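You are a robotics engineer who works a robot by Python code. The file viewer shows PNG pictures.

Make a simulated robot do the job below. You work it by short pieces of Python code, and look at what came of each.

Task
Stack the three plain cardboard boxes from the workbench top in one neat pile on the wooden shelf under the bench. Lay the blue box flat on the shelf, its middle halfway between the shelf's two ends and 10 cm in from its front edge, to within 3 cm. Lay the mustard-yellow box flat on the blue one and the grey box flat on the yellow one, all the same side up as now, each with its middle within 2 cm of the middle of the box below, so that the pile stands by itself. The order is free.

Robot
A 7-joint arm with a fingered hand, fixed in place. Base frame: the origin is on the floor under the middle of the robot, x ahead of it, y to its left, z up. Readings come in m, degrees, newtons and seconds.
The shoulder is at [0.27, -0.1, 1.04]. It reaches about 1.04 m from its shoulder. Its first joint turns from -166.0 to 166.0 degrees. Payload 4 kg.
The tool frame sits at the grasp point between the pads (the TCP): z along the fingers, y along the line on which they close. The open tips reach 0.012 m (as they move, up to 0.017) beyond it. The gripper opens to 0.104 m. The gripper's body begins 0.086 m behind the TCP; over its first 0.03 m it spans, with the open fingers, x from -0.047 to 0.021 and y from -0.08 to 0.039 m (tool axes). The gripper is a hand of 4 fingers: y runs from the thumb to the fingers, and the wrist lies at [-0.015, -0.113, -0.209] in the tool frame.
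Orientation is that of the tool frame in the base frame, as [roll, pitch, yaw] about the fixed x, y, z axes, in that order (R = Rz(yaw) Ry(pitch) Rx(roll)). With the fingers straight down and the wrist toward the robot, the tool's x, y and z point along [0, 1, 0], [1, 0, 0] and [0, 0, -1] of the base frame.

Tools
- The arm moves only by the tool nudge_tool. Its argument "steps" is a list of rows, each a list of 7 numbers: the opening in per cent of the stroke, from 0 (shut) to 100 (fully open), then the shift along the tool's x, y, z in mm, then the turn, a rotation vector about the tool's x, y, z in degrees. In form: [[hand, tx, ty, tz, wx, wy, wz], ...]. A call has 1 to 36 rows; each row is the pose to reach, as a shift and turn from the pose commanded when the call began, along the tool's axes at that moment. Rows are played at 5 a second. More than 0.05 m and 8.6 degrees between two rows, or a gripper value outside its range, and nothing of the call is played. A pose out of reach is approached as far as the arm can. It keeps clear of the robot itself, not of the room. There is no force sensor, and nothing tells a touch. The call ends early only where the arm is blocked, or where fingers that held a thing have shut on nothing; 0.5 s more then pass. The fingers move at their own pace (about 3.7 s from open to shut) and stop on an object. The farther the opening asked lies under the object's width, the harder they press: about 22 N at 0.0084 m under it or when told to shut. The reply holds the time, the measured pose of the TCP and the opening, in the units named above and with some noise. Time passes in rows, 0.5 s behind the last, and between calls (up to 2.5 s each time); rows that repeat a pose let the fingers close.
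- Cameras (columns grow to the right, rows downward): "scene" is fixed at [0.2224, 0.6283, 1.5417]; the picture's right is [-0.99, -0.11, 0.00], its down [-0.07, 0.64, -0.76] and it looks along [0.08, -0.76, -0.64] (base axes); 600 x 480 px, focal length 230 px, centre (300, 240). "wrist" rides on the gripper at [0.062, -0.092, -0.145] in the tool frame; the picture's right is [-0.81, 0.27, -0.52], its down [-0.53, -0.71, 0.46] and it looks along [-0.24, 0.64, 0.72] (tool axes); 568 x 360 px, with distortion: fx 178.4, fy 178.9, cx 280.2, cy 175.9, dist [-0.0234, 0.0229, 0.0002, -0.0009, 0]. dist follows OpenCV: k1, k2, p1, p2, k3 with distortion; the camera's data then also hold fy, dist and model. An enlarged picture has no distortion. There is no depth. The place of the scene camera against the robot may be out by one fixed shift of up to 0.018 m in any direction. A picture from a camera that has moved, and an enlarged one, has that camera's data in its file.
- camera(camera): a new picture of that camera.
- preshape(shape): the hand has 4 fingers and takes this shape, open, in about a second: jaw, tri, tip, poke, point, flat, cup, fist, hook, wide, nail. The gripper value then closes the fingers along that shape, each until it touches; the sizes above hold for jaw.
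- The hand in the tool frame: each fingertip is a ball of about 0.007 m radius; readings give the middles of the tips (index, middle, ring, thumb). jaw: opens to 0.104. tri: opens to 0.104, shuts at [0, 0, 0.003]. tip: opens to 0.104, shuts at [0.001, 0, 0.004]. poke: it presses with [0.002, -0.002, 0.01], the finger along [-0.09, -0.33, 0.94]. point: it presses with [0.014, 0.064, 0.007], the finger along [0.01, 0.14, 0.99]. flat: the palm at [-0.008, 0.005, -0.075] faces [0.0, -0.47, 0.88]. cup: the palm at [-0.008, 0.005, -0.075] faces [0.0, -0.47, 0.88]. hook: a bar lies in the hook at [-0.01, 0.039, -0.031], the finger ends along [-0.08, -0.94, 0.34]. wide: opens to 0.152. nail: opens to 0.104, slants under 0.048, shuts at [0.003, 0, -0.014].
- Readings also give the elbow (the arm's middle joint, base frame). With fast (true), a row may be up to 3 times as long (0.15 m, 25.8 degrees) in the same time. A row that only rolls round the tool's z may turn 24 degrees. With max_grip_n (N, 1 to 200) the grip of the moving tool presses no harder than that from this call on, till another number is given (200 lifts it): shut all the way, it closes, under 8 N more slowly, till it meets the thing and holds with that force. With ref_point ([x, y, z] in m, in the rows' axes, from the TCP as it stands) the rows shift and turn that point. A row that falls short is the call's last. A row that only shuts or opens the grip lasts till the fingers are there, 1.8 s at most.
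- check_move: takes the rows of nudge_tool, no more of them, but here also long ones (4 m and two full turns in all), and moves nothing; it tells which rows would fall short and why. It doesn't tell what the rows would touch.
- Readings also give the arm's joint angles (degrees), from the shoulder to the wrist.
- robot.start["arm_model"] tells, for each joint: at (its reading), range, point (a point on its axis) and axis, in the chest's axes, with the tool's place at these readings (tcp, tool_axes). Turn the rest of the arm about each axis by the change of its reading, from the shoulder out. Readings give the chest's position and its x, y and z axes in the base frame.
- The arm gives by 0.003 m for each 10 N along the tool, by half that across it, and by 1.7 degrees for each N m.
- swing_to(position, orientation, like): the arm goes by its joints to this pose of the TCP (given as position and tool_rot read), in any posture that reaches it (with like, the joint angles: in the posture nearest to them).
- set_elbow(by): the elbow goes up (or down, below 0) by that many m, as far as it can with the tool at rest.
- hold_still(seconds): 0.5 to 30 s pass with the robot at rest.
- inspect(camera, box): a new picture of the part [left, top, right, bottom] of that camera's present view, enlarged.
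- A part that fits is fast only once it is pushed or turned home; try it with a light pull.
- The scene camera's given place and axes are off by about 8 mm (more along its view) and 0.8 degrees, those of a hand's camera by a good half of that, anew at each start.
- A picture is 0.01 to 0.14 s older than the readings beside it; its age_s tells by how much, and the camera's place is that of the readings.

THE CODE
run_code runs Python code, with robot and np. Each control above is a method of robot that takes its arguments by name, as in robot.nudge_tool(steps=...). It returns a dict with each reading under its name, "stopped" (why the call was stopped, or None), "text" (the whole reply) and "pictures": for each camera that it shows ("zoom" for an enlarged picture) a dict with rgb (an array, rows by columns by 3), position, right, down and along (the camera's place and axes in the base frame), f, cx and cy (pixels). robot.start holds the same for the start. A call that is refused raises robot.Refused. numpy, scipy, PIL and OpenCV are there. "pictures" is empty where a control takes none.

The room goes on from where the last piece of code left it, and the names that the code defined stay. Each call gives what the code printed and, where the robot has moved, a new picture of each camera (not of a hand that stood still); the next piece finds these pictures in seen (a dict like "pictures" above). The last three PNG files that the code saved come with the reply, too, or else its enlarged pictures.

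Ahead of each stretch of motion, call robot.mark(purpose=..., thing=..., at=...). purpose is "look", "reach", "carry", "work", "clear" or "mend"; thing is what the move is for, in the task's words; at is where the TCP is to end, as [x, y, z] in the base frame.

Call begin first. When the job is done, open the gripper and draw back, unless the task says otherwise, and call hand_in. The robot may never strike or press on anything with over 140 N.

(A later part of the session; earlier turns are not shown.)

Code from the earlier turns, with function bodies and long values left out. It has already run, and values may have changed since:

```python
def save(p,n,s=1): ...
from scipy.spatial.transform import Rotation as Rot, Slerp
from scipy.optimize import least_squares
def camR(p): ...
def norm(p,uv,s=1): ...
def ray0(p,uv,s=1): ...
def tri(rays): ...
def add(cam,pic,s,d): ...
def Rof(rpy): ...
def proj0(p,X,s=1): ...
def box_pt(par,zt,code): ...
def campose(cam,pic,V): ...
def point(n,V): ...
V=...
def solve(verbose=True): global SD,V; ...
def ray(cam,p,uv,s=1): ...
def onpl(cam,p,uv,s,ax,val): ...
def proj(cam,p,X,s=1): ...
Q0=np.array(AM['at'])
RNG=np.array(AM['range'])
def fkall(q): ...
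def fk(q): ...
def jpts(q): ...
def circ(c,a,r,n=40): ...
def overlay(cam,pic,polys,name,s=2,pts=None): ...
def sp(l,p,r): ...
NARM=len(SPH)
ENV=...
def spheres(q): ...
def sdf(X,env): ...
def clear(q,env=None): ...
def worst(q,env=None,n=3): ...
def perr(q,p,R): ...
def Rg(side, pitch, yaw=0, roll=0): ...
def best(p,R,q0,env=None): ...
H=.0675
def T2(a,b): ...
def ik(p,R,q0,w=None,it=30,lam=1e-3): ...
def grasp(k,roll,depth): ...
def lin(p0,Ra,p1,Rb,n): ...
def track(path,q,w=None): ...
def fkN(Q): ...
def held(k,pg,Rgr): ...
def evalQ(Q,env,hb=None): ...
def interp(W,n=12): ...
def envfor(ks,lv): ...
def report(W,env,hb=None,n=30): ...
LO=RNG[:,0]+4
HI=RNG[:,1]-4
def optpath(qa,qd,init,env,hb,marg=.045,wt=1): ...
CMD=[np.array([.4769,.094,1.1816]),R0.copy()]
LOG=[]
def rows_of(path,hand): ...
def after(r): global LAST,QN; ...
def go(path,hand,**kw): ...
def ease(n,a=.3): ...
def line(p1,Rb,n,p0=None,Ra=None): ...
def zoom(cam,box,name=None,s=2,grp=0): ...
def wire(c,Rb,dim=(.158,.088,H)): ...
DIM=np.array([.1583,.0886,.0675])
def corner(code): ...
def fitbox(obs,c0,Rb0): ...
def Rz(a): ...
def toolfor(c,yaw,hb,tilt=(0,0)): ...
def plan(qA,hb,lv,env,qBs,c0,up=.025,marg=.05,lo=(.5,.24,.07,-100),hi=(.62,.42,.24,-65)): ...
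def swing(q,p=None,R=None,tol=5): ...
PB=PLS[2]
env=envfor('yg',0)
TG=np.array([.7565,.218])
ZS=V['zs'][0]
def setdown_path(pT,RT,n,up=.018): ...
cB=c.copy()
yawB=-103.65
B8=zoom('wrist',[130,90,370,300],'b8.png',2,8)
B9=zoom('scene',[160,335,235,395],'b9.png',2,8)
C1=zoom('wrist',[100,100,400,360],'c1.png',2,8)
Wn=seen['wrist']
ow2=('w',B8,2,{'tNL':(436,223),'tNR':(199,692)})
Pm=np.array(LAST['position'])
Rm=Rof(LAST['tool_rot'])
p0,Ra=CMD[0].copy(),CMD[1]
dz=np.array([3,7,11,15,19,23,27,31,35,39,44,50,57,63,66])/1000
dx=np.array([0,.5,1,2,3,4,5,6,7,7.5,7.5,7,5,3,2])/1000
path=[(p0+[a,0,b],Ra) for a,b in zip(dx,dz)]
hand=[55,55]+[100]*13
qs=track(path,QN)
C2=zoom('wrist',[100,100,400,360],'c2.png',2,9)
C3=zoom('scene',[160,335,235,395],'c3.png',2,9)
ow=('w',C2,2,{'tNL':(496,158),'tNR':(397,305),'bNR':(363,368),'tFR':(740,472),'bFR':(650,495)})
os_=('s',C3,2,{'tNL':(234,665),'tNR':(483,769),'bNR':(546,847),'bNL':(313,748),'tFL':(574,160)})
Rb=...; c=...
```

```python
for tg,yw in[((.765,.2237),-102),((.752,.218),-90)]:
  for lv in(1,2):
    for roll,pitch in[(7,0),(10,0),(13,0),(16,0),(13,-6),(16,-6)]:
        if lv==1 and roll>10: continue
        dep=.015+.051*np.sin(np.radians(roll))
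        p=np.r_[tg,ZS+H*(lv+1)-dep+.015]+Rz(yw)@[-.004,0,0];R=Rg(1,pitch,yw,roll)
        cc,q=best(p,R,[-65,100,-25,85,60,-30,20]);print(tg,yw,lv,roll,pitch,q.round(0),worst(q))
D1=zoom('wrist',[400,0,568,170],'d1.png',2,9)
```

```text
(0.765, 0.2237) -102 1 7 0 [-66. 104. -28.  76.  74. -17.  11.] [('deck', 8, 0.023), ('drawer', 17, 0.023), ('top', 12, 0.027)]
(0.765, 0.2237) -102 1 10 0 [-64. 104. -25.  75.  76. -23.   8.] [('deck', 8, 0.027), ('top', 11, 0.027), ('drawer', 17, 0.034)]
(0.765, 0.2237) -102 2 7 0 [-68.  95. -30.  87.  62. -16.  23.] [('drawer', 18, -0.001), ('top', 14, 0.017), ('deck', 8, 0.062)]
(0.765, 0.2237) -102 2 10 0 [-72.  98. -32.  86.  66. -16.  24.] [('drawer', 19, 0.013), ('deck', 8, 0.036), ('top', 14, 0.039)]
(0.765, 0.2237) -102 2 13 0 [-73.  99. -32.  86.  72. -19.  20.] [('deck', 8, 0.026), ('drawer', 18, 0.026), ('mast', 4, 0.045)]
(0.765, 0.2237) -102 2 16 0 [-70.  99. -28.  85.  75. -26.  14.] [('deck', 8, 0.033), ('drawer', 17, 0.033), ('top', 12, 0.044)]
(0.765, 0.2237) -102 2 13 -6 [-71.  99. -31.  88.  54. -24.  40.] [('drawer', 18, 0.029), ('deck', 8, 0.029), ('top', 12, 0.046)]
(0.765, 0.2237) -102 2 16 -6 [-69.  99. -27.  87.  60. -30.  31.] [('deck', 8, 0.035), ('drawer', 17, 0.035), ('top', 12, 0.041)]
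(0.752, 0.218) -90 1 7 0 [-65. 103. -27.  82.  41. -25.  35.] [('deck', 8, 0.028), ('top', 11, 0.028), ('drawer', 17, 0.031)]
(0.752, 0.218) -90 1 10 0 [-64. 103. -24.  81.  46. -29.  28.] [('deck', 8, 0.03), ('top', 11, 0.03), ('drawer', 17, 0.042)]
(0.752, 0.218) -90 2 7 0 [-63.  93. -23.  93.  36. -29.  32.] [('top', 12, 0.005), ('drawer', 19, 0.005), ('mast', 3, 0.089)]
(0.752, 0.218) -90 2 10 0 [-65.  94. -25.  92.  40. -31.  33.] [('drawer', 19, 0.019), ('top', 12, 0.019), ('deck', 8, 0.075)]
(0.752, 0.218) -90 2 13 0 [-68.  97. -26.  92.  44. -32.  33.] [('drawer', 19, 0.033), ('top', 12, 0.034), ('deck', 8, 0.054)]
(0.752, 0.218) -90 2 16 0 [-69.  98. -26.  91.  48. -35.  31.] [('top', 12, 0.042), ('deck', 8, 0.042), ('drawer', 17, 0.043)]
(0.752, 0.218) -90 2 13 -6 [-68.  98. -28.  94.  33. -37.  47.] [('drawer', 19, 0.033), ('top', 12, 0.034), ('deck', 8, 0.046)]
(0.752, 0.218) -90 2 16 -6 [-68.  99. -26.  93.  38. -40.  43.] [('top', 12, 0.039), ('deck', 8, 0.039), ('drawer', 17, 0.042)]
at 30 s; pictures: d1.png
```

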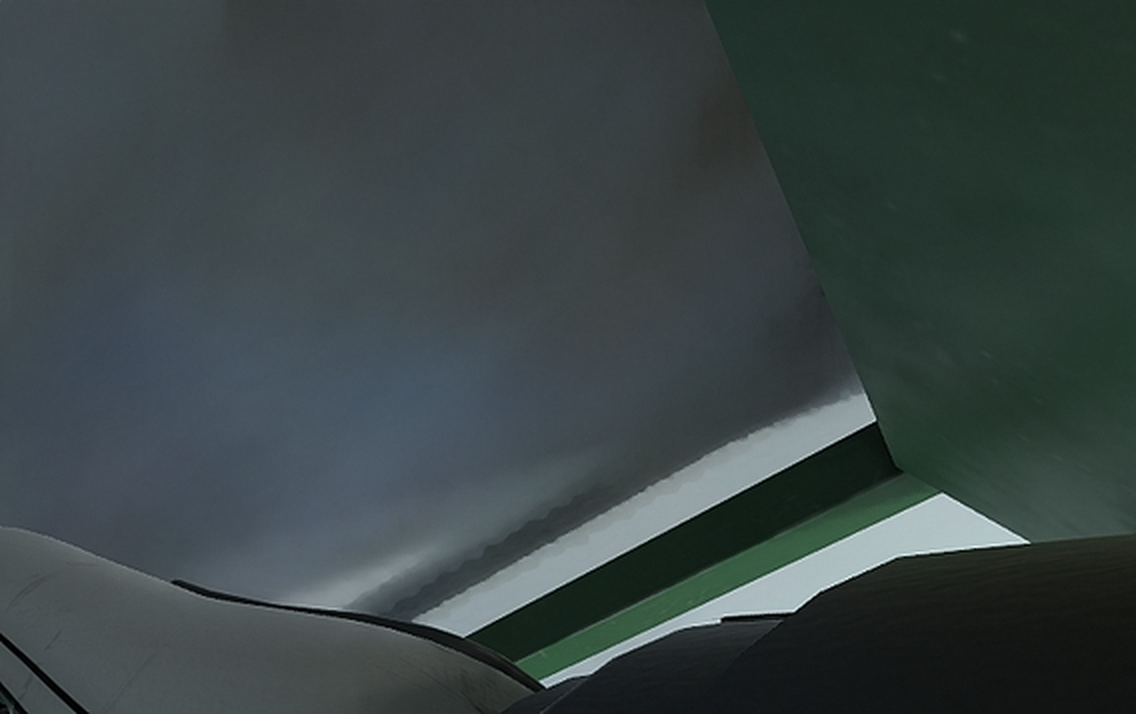

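```python
print('drawer underside',onpl('w',D1,(897,467),2,1,-.437),onpl('w',D1,(1030,543),2,1,-.46))
def nullv(q):
    a,B=fk(q);P,A=jpts(q);J=np.r_[np.cross(A,a-P).T,0.3*A.T];n=np.linalg.svd(J)[2][-1];return n*np.sign(n[2])
for i in(1,2,3):
    q=PB['W'][i];n=nullv(q);e=np.array(LOG[2+i]['joint angles'])-q
    print('err',round(n@e,2),'to zero',round(-n@q,1),'mid',round(n@(RNG.mean(1)-q),1),'Q0',round(n@(Q0-q),1),'prev',round(n@(PB['W'][i-1]-q),1))
TG=np.array([.7652,.2237]);YAW=-102.
def envfor(ks,lv):
    e=dict(ENV)
    for k in ks: e['box'+k]=([V[k][0]-.08,V[k][1]-.045,.85],[V[k][0]+.08,V[k][1]+.045,.921])
    if lv>0: e['pile']=([TG[0]-.06,TG[1]-.088,.24],[TG[0]+.06,TG[1]+.088,ZS+H*lv])
    return e
pgy,Rgy=grasp('y',9,.023)
env=envfor('yg',1)
def planback(qa,pe,Re,init,env,marg=.05):
    def res(x):
        W=np.vstack([qa,x.reshape(-1,7)]);Q=interp(W,16);D,tilt,P,R=evalQ(Q,env,None)
        D=np.concatenate([D[:,:NARM].min(1),D[:,NARM:].min(1)],1)
        return np.r_[(np.maximum(marg-D,0).ravel()/.01)**1.5,np.diff(W,axis=0).ravel()/30,np.diff(P,axis=0).ravel()/.05,np.diff(R,axis=0).ravel()/.3,perr(W[-1],pe,Re)/.001]
    n=len(init);s=least_squares(res,np.clip(np.array(init,float),LO+.5,HI-.5).ravel(),bounds=(np.tile(LO,n),np.tile(HI,n)),max_nfev=80,x_scale=10)
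    W=np.vstack([qa,s.x.reshape(-1,7)]);W[-1]=ik(pe,Re,W[-1]);print('cost',s.cost);report(W,env);return W
pe=pgy+[0,0,.075]
qe=ik(pe,Rgy,[-15,22,5,120,65,50,-124])
RB=[planback(QN,pe,Rgy,i+[qe],env) for i in([[-65,78,20,104,50,-60,-20],[-20,20,40,120,45,25,-90]],[[-70,80,0,100,80,-30,-20],[-40,20,10,115,70,25,-90]],[[-65,55,20,100,70,-20,-50]])]
```

```text
drawer underside [ 1.1118 -0.437   0.6762] [ 1.0433 -0.46    0.6813]
err -2.17 to zero 32.1 mid 33.2 Q0 46.7 prev -49.2
err -4.4 to zero -72.4 mid -66.6 Q0 -106.7 prev -47.7
err 2.51 to zero 56.8 mid 54.9 Q0 36.4 prev 106.9
cost 43.612689408320485
 seg 0 to [-65.  80.  32. 101.  71. -57. -35.] [0.343 0.433 0.538] tilt 0 dev 0.04 sink 0.000
      [('top', (0, 11), 0.027), ('deck', (0, 8), 0.034), ('pile', (0, 27), 0.036), ('drawer', (0, 17), 0.04), ('mcam', (30, 6), 0.059)]
 seg 1 to [-14.  19.  53. 119.  75.   6. -78.] [0.49  0.445 1.056] tilt 0 dev 0.08 sink 0.000
      [('mcam', (7, 4), 0.044), ('top', (16, 39), 0.045), ('boxg', (20, 39), 0.073), ('hL', (14, 40), 0.077), ('deck', (0, 15), 0.079)]
 seg 2 to [  10.   24.   29.  118.   55.   41. -118.] [0.706 0.159 0.971] tilt 0 dev 0.04 sink 0.000
      [('boxy', (30, 27), 0.033), ('reel', (30, 19), 0.054), ('mcam', (0, 23), 0.057), ('boxg', (17, 41), 0.086), ('top', (30, 27), 0.1)]
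cost 43.680892886982875
 seg 0 to [-65.  80.  30. 101.  68. -56. -35.] [0.346 0.437 0.533] tilt 0 dev 0.04 sink 0.000
      [('top', (0, 11), 0.027), ('deck', (0, 8), 0.034), ('pile', (0, 27), 0.036), ('drawer', (0, 17), 0.04), ('mcam', (30, 6), 0.058)]
 seg 1 to [-14.  21.  52. 117.  70.   9. -77.] [0.491 0.452 1.059] tilt 0 dev 0.08 sink 0.000
      [('mcam', (7, 4), 0.044), ('top', (16, 39), 0.045), ('hL', (14, 40), 0.076), ('deck', (0, 15), 0.077), ('mast', (0, 3), 0.08)]
 seg 2 to [  10.   24.   29.  118.   55.   41. -118.] [0.706 0.159 0.971] tilt 0 dev 0.04 sink 0.000
      [('boxy', (30, 27), 0.033), ('reel', (30, 19), 0.054), ('mcam', (0, 23), 0.063), ('boxg', (17, 41), 0.085), ('top', (30, 27), 0.1)]
cost 64.91931736017195
 seg 0 to [-66.  78.  52.  40.  86. -42. -70.] [0.439 0.837 0.881] tilt 0 dev 0.15 sink 0.001
      [('top', (0, 11), 0.027), ('deck', (0, 8), 0.034), ('pile', (0, 27), 0.036), ('drawer', (0, 17), 0.04), ('mcam', (30, 6), 0.045)]
 seg 1 to [  10.   24.   29.  118.   55.   41. -118.] [0.706 0.159 0.971] tilt 0 dev 0.19 sink 0.000
      [('boxy', (29, 27), 0.032), ('mcam', (1, 8), 0.045), ('boxg', (21, 27), 0.045), ('top', (2, 41), 0.047), ('reel', (30, 19), 0.054)]
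at 30 s; pictures: none, as the robot has not moved
```

```python
W=RB[0]
robot.mark(purpose='clear',thing='blue box',at=[float(v) for v in fk(W[1])[0]])
swing(W[1])
E0=zoom('scene',[160,335,235,395],'e0.png',2,10)
robot.mark(purpose='reach',thing='mustard-yellow box',at=[float(v) for v in pgy])
swing(W[2]);swing(W[3],pe,Rgy)
E1=zoom('wrist',[100,115,340,325],None,2,11)
overlay('w',E1,wire(np.r_[V['y'][:2],V['zt'][0]+H/2],Rz(np.degrees(V['y'][2])),DIM),'e1.png')
```

```text
clock: 32.1
position: [0.3421, 0.4329, 0.538]
tool_rot: [-172.1, 5.9, 116.8]
finger_gap: 0.1031
shape: jaw
fingertips: [[0.0063, 0.0579, 0.0023], [-0.011, 0.0584, 0.0033], [-0.0276, 0.0602, 0.0013], [0.0006, -0.06, 0.0024]]
joint angles: [-65.9, 78.8, 30.4, 100.8, 72.0, -56.0, -33.9]
elbow: [0.4245, 0.2921, 1.0887]
chest position: [0.2722, 0.0011, 1.0393]
chest axes: [[1.0, 0.0001, -0.0014], [-0.0001, 1.0, -0.0009], [0.0014, 0.0009, 1.0]]
stopped None | cmd [0.3433 0.4334 0.5379] fk [0.3431 0.4327 0.5406] rot err [ 0.0454 -0.0039 -0.2996]
joint err [-1.0772 -0.9083 -1.2199  0.2951  0.9681  0.9421  0.6429]
clock: 35.8
position: [0.4897, 0.4445, 1.0553]
tool_rot: [167.8, -17.1, 160.7]
finger_gap: 0.1031
shape: jaw
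fingertips: [[0.0063, 0.0579, 0.0023], [-0.011, 0.0584, 0.0033], [-0.0269, 0.0591, 0.0008], [0.0006, -0.06, 0.0024]]
joint angles: [-13.6, 19.3, 53.1, 118.8, 72.3, 5.5, -74.5]
elbow: [0.4187, -0.0331, 1.433]
chest position: [0.2715, -0.0011, 1.0389]
chest axes: [[1.0, 0.0, -0.0016], [0.0, 1.0, 0.0], [0.0016, 0.0, 1.0]]
stopped None | cmd [0.49   0.4446 1.0556] fk [0.4885 0.4453 1.0577] rot err [-0.0715  0.3342 -0.1614]
joint err [ 0.2187 -0.1068  0.4599 -0.1132 -2.8172 -0.108   3.2571]
clock: 38.1
position: [0.7062, 0.1601, 0.9712]
tool_rot: [171.1, 0.0, 179.9]
finger_gap: 0.1031
shape: jaw
fingertips: [[0.0063, 0.0579, 0.0023], [-0.011, 0.0584, 0.0033], [-0.0269, 0.0591, 0.0008], [0.0006, -0.06, 0.0024]]
joint angles: [10.8, 23.5, 30.5, 118.6, 55.0, 40.2, -116.9]
elbow: [0.4699, -0.1178, 1.4142]
chest position: [0.272, -0.0009, 1.0388]
chest axes: [[1.0, -0.0001, -0.0017], [0.0001, 1.0, 0.0006], [0.0017, -0.0006, 1.0]]
stopped None | cmd [0.706  0.159  0.9714] fk [0.7048 0.1606 0.9738] rot err [-0.1     0.     -0.1599]
joint err [ 0.7758 -0.2604  1.2607  0.1737 -0.4178 -0.6273  0.8138]
at 38 s; pictures: scene, wrist, e0.png, e1.png
```

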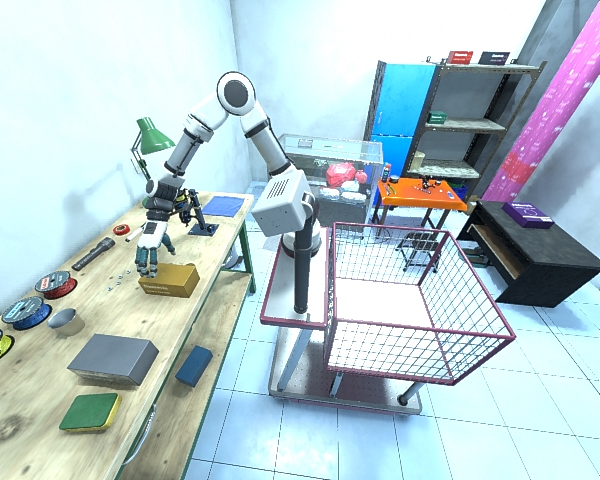

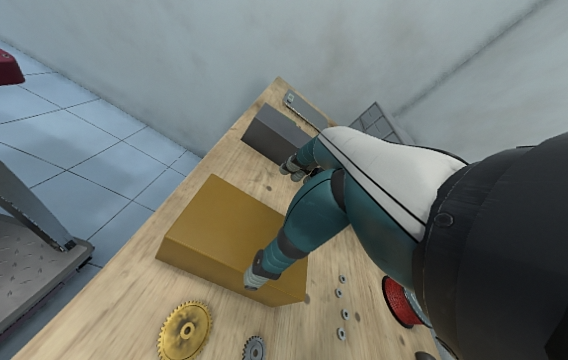

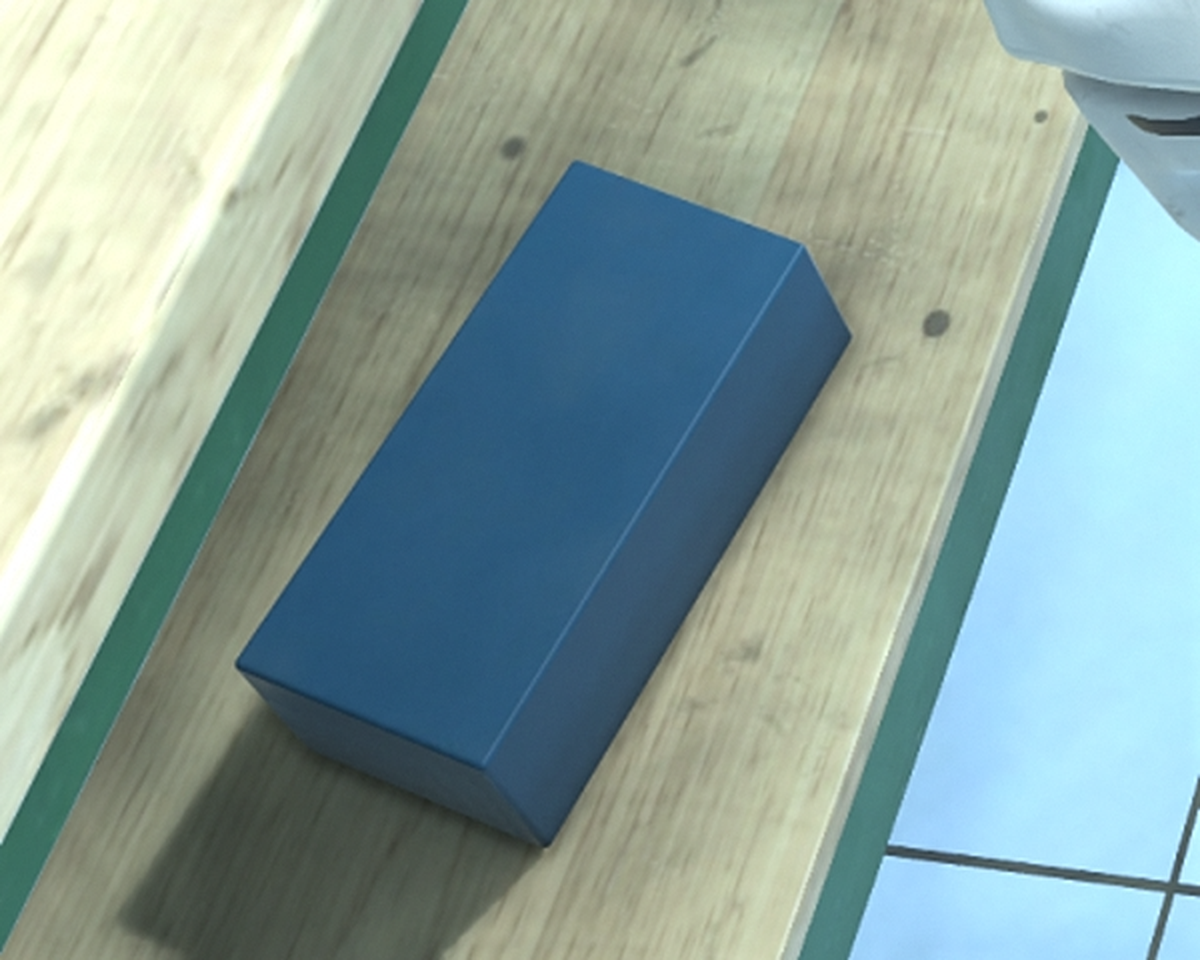

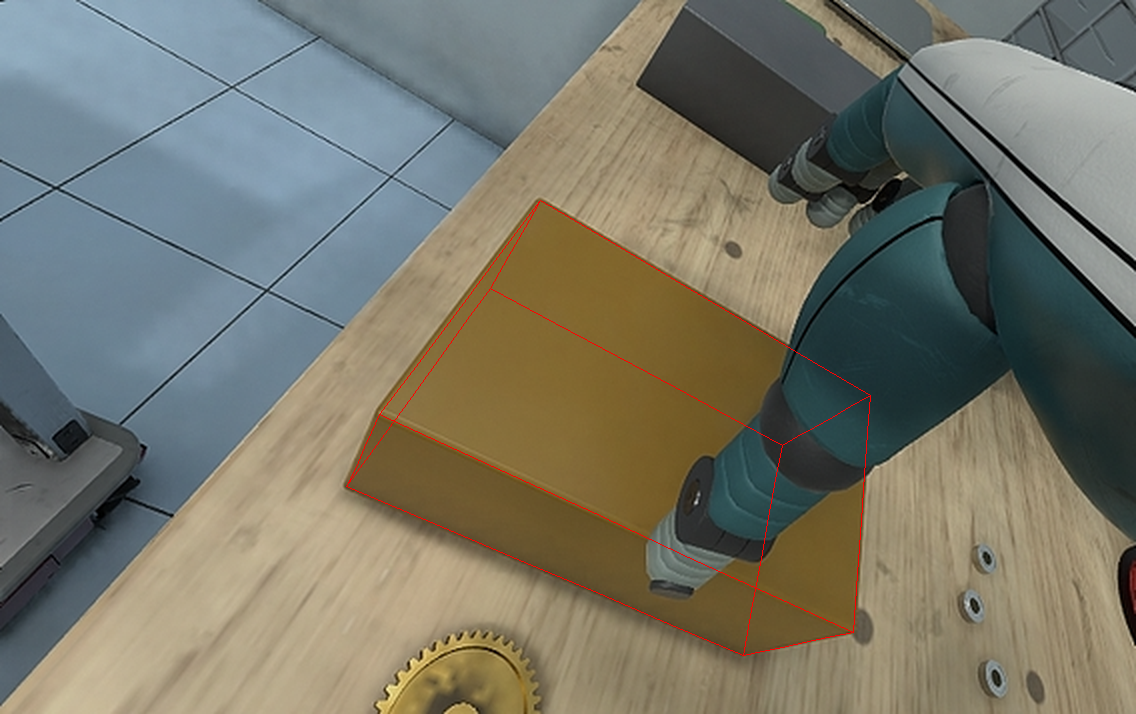

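```python
pgy,Rgy=grasp('y',9,.025);pgy=pgy+[0,.002,0]
path=line(pgy,Rgy,7)
r=go(path+[path[-1]]*2,[100]*8+[55])
E2=zoom('wrist',[120,100,380,320],None,2,12)
overlay('w',E2,wire(np.r_[V['y'][:2],V['zt'][0]+H/2],Rz(np.degrees(V['y'][2])),DIM),'e2.png')
E3=zoom('scene',[120,240,210,312],'e3.png',2,12)
```

```text
clock: 41.2
position: [0.705, 0.162, 0.8969]
tool_rot: [170.6, 0.0, 180.0]
finger_gap: 0.0899
shape: jaw
fingertips: [[0.0056, 0.0558, 0.0042], [-0.0115, 0.0474, 0.0037], [-0.0285, 0.0472, 0.0011], [0.0008, -0.0501, 0.0042]]
joint angles: [12.2, 33.3, 33.1, 120.9, 60.2, 31.7, -128.5]
elbow: [0.5305, -0.1338, 1.3739]
joints allow a turn about the tool's z of: [20.0, -170.0]
chest position: [0.2719, -0.0011, 1.0389]
chest axes: [[1.0, 0.0, -0.0017], [0.0, 1.0, 0.0007], [0.0017, -0.0007, 1.0]]
stopped None | cmd [0.706  0.161  0.8944] fk [0.7043 0.1636 0.8982] rot err [ 0.4     0.0002 -0.0599]
at 41 s; pictures: scene, wrist, e2.png, e3.png
```

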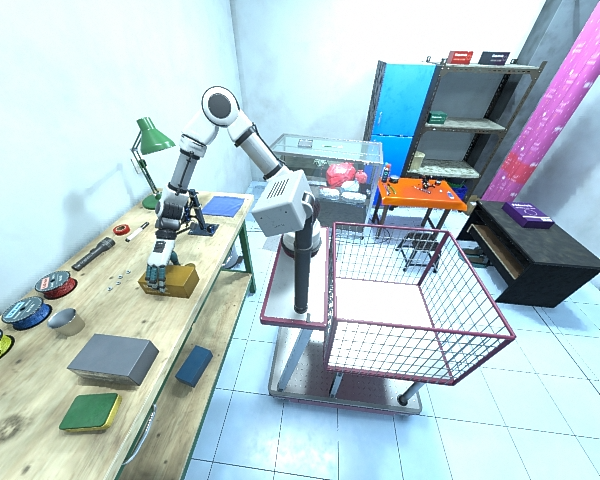

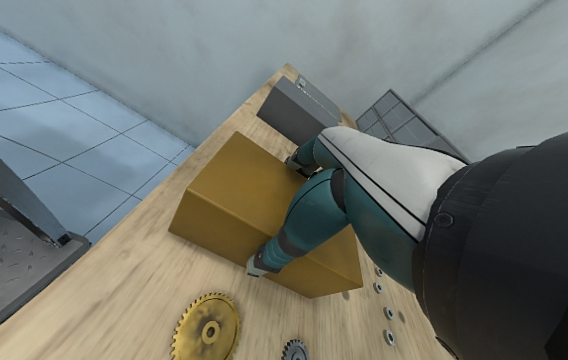

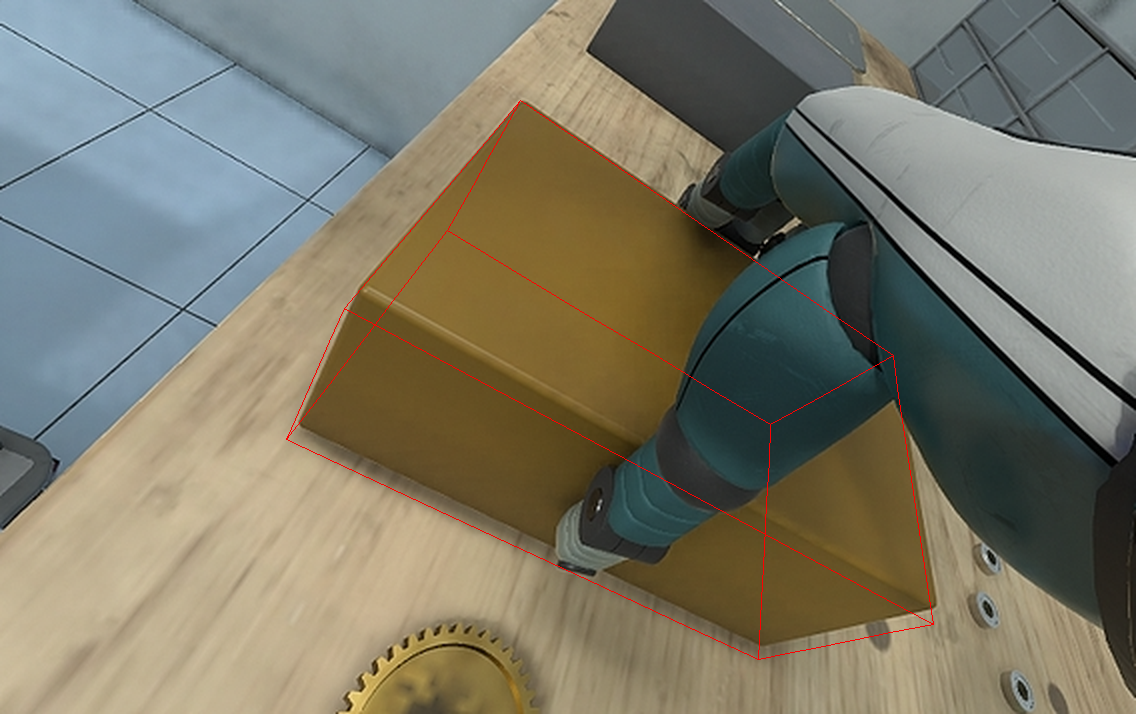

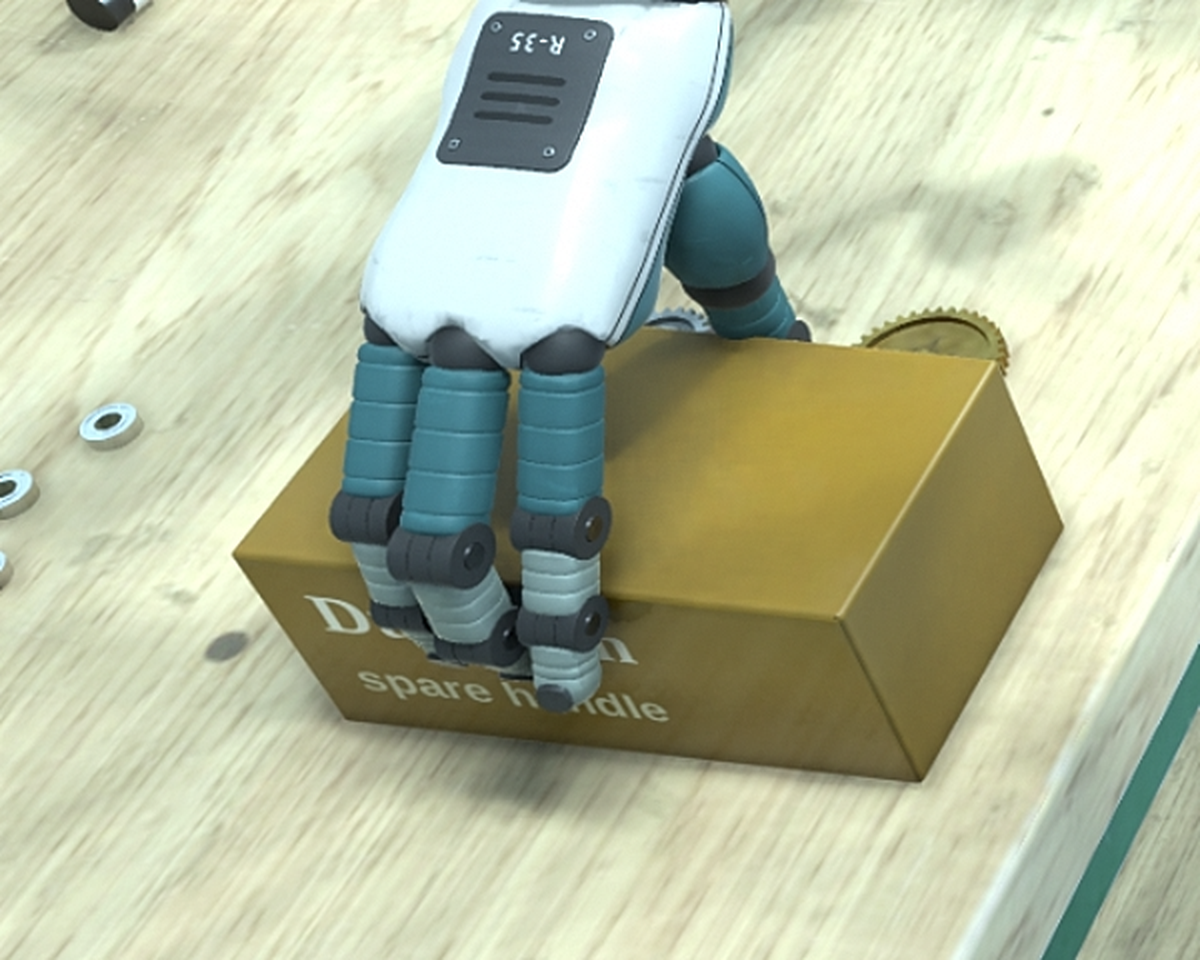

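```python
robot.mark(purpose='carry',thing='mustard-yellow box',at=[float(TG[0]),float(TG[1]),.36])
def inhand(c,Rb):
    hb=(CMD[1].T@(c-CMD[0]),CMD[1].T@Rb);print('in hand',hb[0],'rel',Rot.from_matrix(Rg(1,0,0,0)@hb[1]).as_euler('xyz',degrees=True))
    print('tips in box',[(hb[1].T@(np.array(t)-hb[0])-[0,0,H/2]).round(4) for t in LAST['fingertips']]);return hb
c,Rb=fitbox([('w',E2,2,{'tNL':(523,99),'tNR':(361,286),'bNR':(298,424),'tFR':(937,605),'bFR':(763,646)}),('s',E3,2,{'tNR':(995,360),'tNL':(840,618),'tFL':(232,552),'bNL':(921,783),'bNR':(1065,526),'bFL':(344,719)})],[.71,.16,.886],np.eye(3));inhand(c,Rb)
p0=CMD[0].copy()
path=[(p0+[-.03*t*t,0,.08*t],CMD[1]) for t in ease(7)]
r=go(path,55)
E4=zoom('wrist',[120,100,380,320],'e4.png',2,13)
E5=zoom('scene',[110,228,200,300],'e5.png',2,13)
```

```text
box [0.7094 0.1631 0.8872] rpy [-0.309  -0.2118 -0.0906] rms px 2.14
in hand [-0.0034  0.0009  0.0073] rel [-9.309  -0.2327 -0.1155]
tips in box [array([-0.0091,  0.0536, -0.0217]), array([ 0.008 ,  0.0453, -0.0227]), array([ 0.025 ,  0.0447, -0.0202]), array([-0.0041, -0.0509, -0.0389])]
clock: 43.6
position: [0.6762, 0.1609, 0.9751]
tool_rot: [171.0, -0.1, 180.0]
finger_gap: 0.0897
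shape: jaw
fingertips: [[0.0067, 0.0537, 0.0042], [-0.0114, 0.0463, 0.0049], [-0.0285, 0.0472, 0.0011], [0.0002, -0.0507, 0.0042]]
joint angles: [13.0, 20.7, 33.6, 123.2, 57.7, 38.9, -118.9]
elbow: [0.4497, -0.1179, 1.4271]
joints allow a turn about the tool's z of: [50.0, -170.0]
chest position: [0.272, -0.0009, 1.0388]
chest axes: [[1.0, 0.0, -0.0018], [0.0, 1.0, 0.0006], [0.0018, -0.0006, 1.0]]
stopped None | cmd [0.676  0.161  0.9744] fk [0.6753 0.1623 0.9762] rot err [-0.0001  0.1    -0.0599]
at 44 s; pictures: scene, wrist, e4.png, e5.png
```

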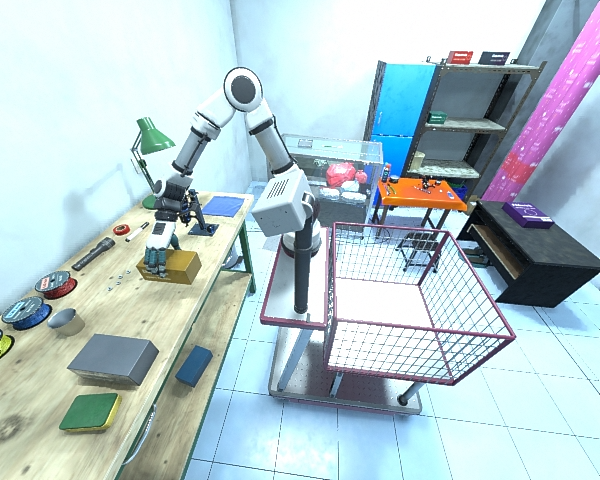

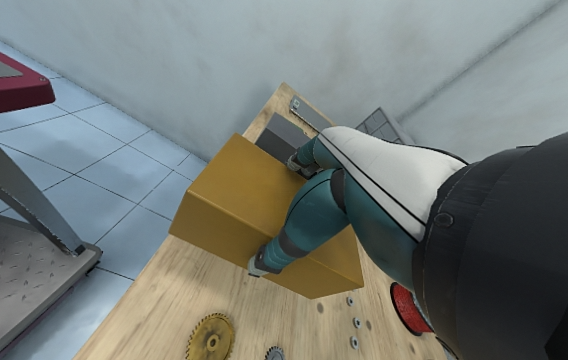

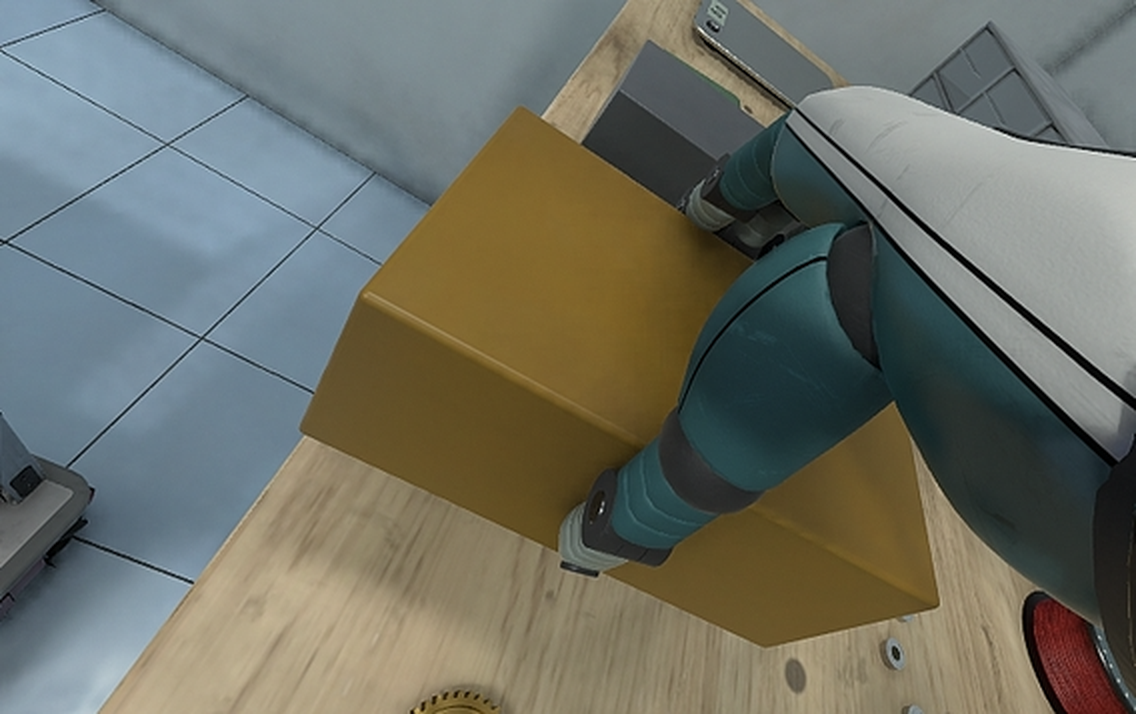

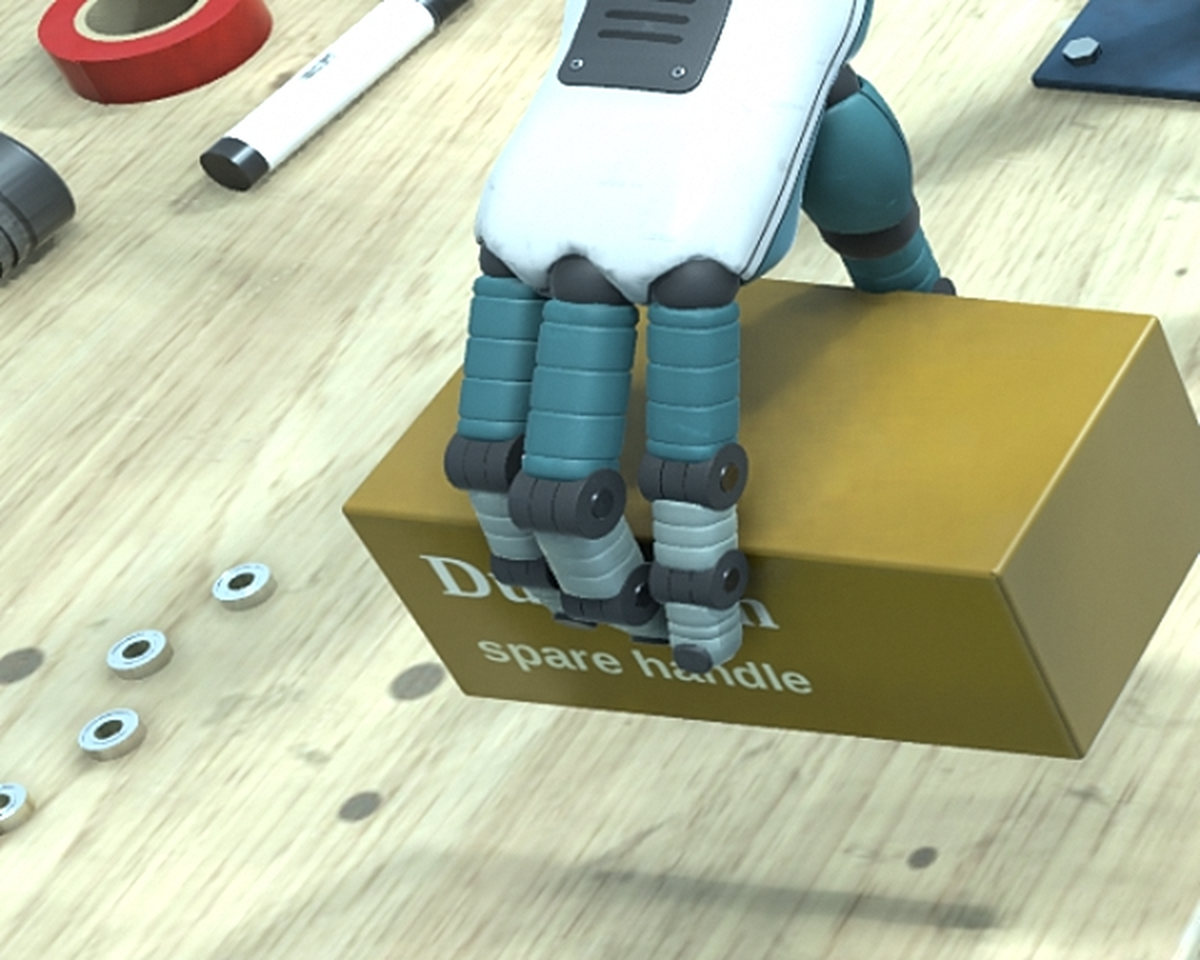

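```python
c,Rb=fitbox([('w',E4,2,{'tNL':(520,104),'tNR':(362,292),'bNR':(299,431),'tFR':(941,606),'bFR':(765,648)}),('s',E5,2,{'tNR':(1157,317),'tNL':(999,575),'tFL':(342,509),'bNL':(1081,759),'bFL':(466,695)})],[.68,.16,.966],np.eye(3));HB=inhand(c,Rb)
def plan(qA,hb,lv,env,qBs,c0,up=.018,marg=.05,lo=(.5,.24,.03,-105),hi=(.66,.42,.2,-70)):
    zc=ZS+H*(lv+.5)
    pD,RD=toolfor(np.r_[TG,zc+up],YAW,hb)
    c,qD=best(pD,RD,[-65,100,-25,85,60,-30,20]);n=len(qBs)
    def build(x):
        pC,RC=toolfor(x[:3]/200+[0,0,zc],x[3],hb,x[4:6]);qs=track(lin(pD,RD,pC,RC,10),qD)
        return np.vstack([qA,x[6:].reshape(-1,7),qs[-1]]),qs[::-1],pC,RC
    def res(x):
        W,qs,pC,RC=build(x);Q=np.vstack([interp(W,16),qs[1:],qD]);D,tilt,P,R=evalQ(Q,env,hb)
        D[:,:,list(env).index('pile')]+=.02
        D=np.concatenate([D[:,:NARM].min(1),D[:,NARM:].min(1)],1)
        return np.r_[(np.maximum(marg-D,0).ravel()/.01)**1.5,tilt/10,np.diff(np.vstack([W,qD]),axis=0).ravel()/40,np.diff(P,axis=0).ravel()/.04,np.maximum(20-np.abs(qs[:,5]),0)/3]
    sc=np.array([200,200,200,1])
    s=least_squares(res,np.r_[np.array(c0)*sc,1,1,np.clip(qBs,LO+.5,HI-.5).ravel()],max_nfev=50,x_scale=10,diff_step=1e-4,bounds=(np.r_[lo*sc,-5,-5,np.tile(LO,n)],np.r_[hi*sc,5,5,np.tile(HI,n)]))
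    W,qs,pC,RC=build(s.x);print('cost',s.cost,'C',s.x[:4]/sc,s.x[4:6]);report(W,env,hb)
    for q in list(qs[::3])+[qD]: print('   ',q.round(0),worst(q,env))
    return dict(W=W,qD=qD,pC=pC,RC=RC,pD=pD,RD=RD,x=s.x,cost=s.cost)
env=envfor('g',1);HI[0]=25
PLS=[plan(QN,HB,1,env,qb,[.6,.36,.12,-80]) for qb in([[-20,30,55,110,30,10,-80]],[[-20,20,40,125,40,20,-80],[-55,70,35,102,48,-50,-40]])]
```

```text
box [0.6806 0.1606 0.9648] rpy [-1.82   -0.5466  0.2042] rms px 2.36
in hand [-0.0046 -0.002   0.0094] rel [-10.8204  -0.5173   0.228 ]
tips in box [array([-0.011 ,  0.0537, -0.0181]), array([ 0.007 ,  0.0466, -0.0204]), array([ 0.0242,  0.0467, -0.0166]), array([-0.0049, -0.0488, -0.0378])]
cost 84.45351479335378 C [  0.6134   0.2401   0.1533 -70.    ] [4.9908 3.3923]
 seg 0 to [-23.  31.  62. 106.  35.  18. -88.] [0.363 0.525 1.082] tilt 12 dev 0.06 sink 0.000
      [('boxg', (12, 60), 0.036), ('mcam', (30, 23), 0.05), ('reel', (0, 19), 0.059), ('top', (0, 47), 0.077), ('drawer', (0, 56), 0.111)]
 seg 1 to [-70.  84. -17. 118.  18. -57.  42.] [0.613 0.244 0.512] tilt 23 dev 0.12 sink 0.001
      [('mcam', (19, 4), 0.041), ('hL', (15, 39), 0.042), ('deck', (30, 12), 0.046), ('top', (10, 69), 0.053), ('drawer', (30, 25), 0.057)]
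    [-70.  84. -17. 118.  18. -57.  42.] [('deck', 12, 0.046), ('drawer', 25, 0.057), ('mast', 4, 0.058)]
    [-68.  89. -18. 108.  28. -48.  40.] [('deck', 11, 0.057), ('drawer', 21, 0.061), ('top', 12, 0.065)]
    [-67.  94. -20.  96.  40. -37.  35.] [('top', 12, 0.046), ('drawer', 19, 0.062), ('deck', 10, 0.065)]
    [-67. 102. -25.  81.  64. -25.  20.] [('deck', 8, 0.025), ('top', 12, 0.037), ('drawer', 17, 0.039)]
    [-64. 104. -24.  75.  75. -24.   9.] [('deck', 8, 0.028), ('top', 11, 0.028), ('drawer', 17, 0.035)]
cost 47.60580410474772 C [  0.635    0.3288   0.1542 -72.3291] [2.9303 3.2888]
 seg 0 to [  -3.   38.   64.  124.   29.   29. -105.] [0.416 0.346 0.954] tilt 3 dev 0.03 sink 0.008
      [('boxg', (16, 67), 0.045), ('top', (16, 67), 0.047), ('deck', (28, 45), 0.051), ('reel', (0, 19), 0.059), ('drawer', (12, 67), 0.084)]
 seg 1 to [-52.  71.  35. 103.  32. -54. -46.] [0.46  0.561 0.67 ] tilt 6 dev 0.04 sink 0.000
      [('top', (19, 69), 0.047), ('hL', (25, 69), 0.048), ('deck', (2, 42), 0.049), ('mcam', (30, 4), 0.065), ('boxg', (14, 64), 0.084)]
 seg 2 to [-73.  82. -17. 106.  29. -41.  31.] [0.634 0.333 0.513] tilt 6 dev 0.06 sink 0.005
      [('mast', (30, 4), 0.045), ('mcam', (23, 6), 0.046), ('deck', (15, 17), 0.047), ('drawer', (30, 25), 0.047), ('hL', (0, 69), 0.062)]
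    [-73.  82. -17. 106.  29. -41.  31.] [('mast', 4, 0.045), ('drawer', 25, 0.047), ('mcam', 6, 0.051)]
    [-71.  88. -18.  99.  38. -36.  30.] [('drawer', 21, 0.048), ('mast', 4, 0.056), ('deck', 12, 0.06)]
    [-69.  95. -21.  90.  49. -31.  27.] [('top', 12, 0.052), ('drawer', 19, 0.056), ('deck', 10, 0.062)]
    [-67. 102. -25.  79.  68. -25.  16.] [('deck', 8, 0.026), ('top', 12, 0.035), ('drawer', 17, 0.037)]
    [-64. 104. -24.  75.  75. -24.   9.] [('deck', 8, 0.028), ('top', 11, 0.028), ('drawer', 17, 0.035)]
at 44 s; pictures: none, as the robot has not moved
```

```python
PY=PLS[1];W=PY['W']
swing(W[1]);assert LAST['finger_gap']>.083
swing(W[2]);assert LAST['finger_gap']>.083
swing(W[3]-1.0*nullv(W[3]),PY['pC'],PY['RC'])
F1=zoom('wrist',[120,100,380,320],'f1.png',2,14)
F2=zoom('scene',[160,335,250,425],'f2.png',2,14)
qs=track(line(PY['pD'],PY['RD'],14),QN)
for q in qs[1::2]: print(q.round(1),worst(q,env))
```

```text
clock: 45.3
position: [0.4156, 0.3475, 0.9547]
tool_rot: [168.7, 1.9, -132.4]
finger_gap: 0.09
shape: jaw
fingertips: [[0.0067, 0.0537, 0.0042], [-0.0114, 0.0463, 0.0049], [-0.0277, 0.0473, 0.0009], [0.0002, -0.0507, 0.0042]]
joint angles: [-2.1, 38.1, 65.6, 123.9, 27.1, 28.6, -103.2]
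elbow: [0.5427, -0.057, 1.3632]
chest position: [0.2719, -0.0004, 1.0389]
chest axes: [[1.0, 0.0001, -0.0017], [-0.0001, 1.0, 0.0001], [0.0017, -0.0001, 1.0]]
stopped None | cmd [0.4161 0.3459 0.954 ] fk [0.4141 0.347  0.956 ] rot err [ 0.1454 -0.0952  0.0328]
joint err [ 0.4792  0.4578  1.3065  0.0206 -1.9738 -0.5292  1.94  ]
clock: 48.6
position: [0.4599, 0.5604, 0.6706]
tool_rot: [164.7, 2.7, 147.9]
finger_gap: 0.0905
shape: jaw
fingertips: [[0.0062, 0.0553, 0.0034], [-0.0122, 0.0463, 0.0054], [-0.0277, 0.0473, 0.0009], [0.0002, -0.0507, 0.0042]]
joint angles: [-53.0, 69.7, 32.8, 102.8, 32.2, -53.5, -44.2]
elbow: [0.5021, 0.2408, 1.1548]
chest position: [0.2714, 0.0001, 1.0387]
chest axes: [[1.0, 0.0001, -0.0016], [-0.0001, 1.0, -0.0008], [0.0016, 0.0008, 1.0]]
stopped None | cmd [0.4601 0.5605 0.6702] fk [0.4609 0.5603 0.6722] rot err [0.269  0.0713 0.0551]
joint err [-1.2935 -1.0369 -1.8682  0.2516 -0.0708  0.6092  2.1231]
clock: 50.8
position: [0.6342, 0.3311, 0.5129]
tool_rot: [171.7, -4.4, 107.4]
finger_gap: 0.0905
shape: jaw
fingertips: [[0.0062, 0.0553, 0.0034], [-0.0122, 0.0463, 0.0054], [-0.0277, 0.0473, 0.0009], [0.0002, -0.0507, 0.0042]]
joint angles: [-71.9, 81.0, -15.8, 106.0, 29.2, -41.0, 30.0]
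elbow: [0.4121, 0.2986, 1.0664]
chest position: [0.2714, -0.0, 1.0387]
chest axes: [[1.0, 0.0, -0.0016], [0.0, 1.0, -0.0007], [0.0016, 0.0007, 1.0]]
stopped None | cmd [0.6344 0.3326 0.5127] fk [0.6348 0.3325 0.516 ] rot err [-0.0159  0.2682 -0.0278]
joint err [ 1.2415 -0.809   1.1904  0.376   0.2624 -0.5351 -1.8177]
[-71.6  82.4 -16.  104.6  30.7 -40.6  30. ] [('drawer', 22, 0.05), ('mast', 4, 0.05), ('mcam', 6, 0.057)]
[-70.7  85.4 -16.9 101.3  34.7 -38.6  29.7] [('drawer', 22, 0.05), ('mast', 4, 0.055), ('deck', 12, 0.061)]
[-69.5  89.7 -18.5  96.1  41.2 -35.2  28.5] [('drawer', 21, 0.048), ('top', 15, 0.059), ('mast', 3, 0.061)]
[-68.4  94.4 -20.7  90.   49.4 -31.1  25.9] [('top', 12, 0.049), ('drawer', 19, 0.056), ('deck', 10, 0.064)]
[-67.7  99.4 -23.7  83.   60.7 -26.3  20.8] [('deck', 8, 0.035), ('top', 12, 0.039), ('drawer', 17, 0.041)]
[-66.7 103.3 -26.1  77.3  72.2 -23.2  13.6] [('deck', 8, 0.018), ('drawer', 17, 0.037), ('top', 12, 0.037)]
[-66.  104.4 -26.4  75.2  76.6 -22.7  10. ] [('deck', 8, 0.018), ('top', 11, 0.035), ('drawer', 17, 0.037)]
at 51 s; pictures: scene, wrist, f1.png, f2.png
```

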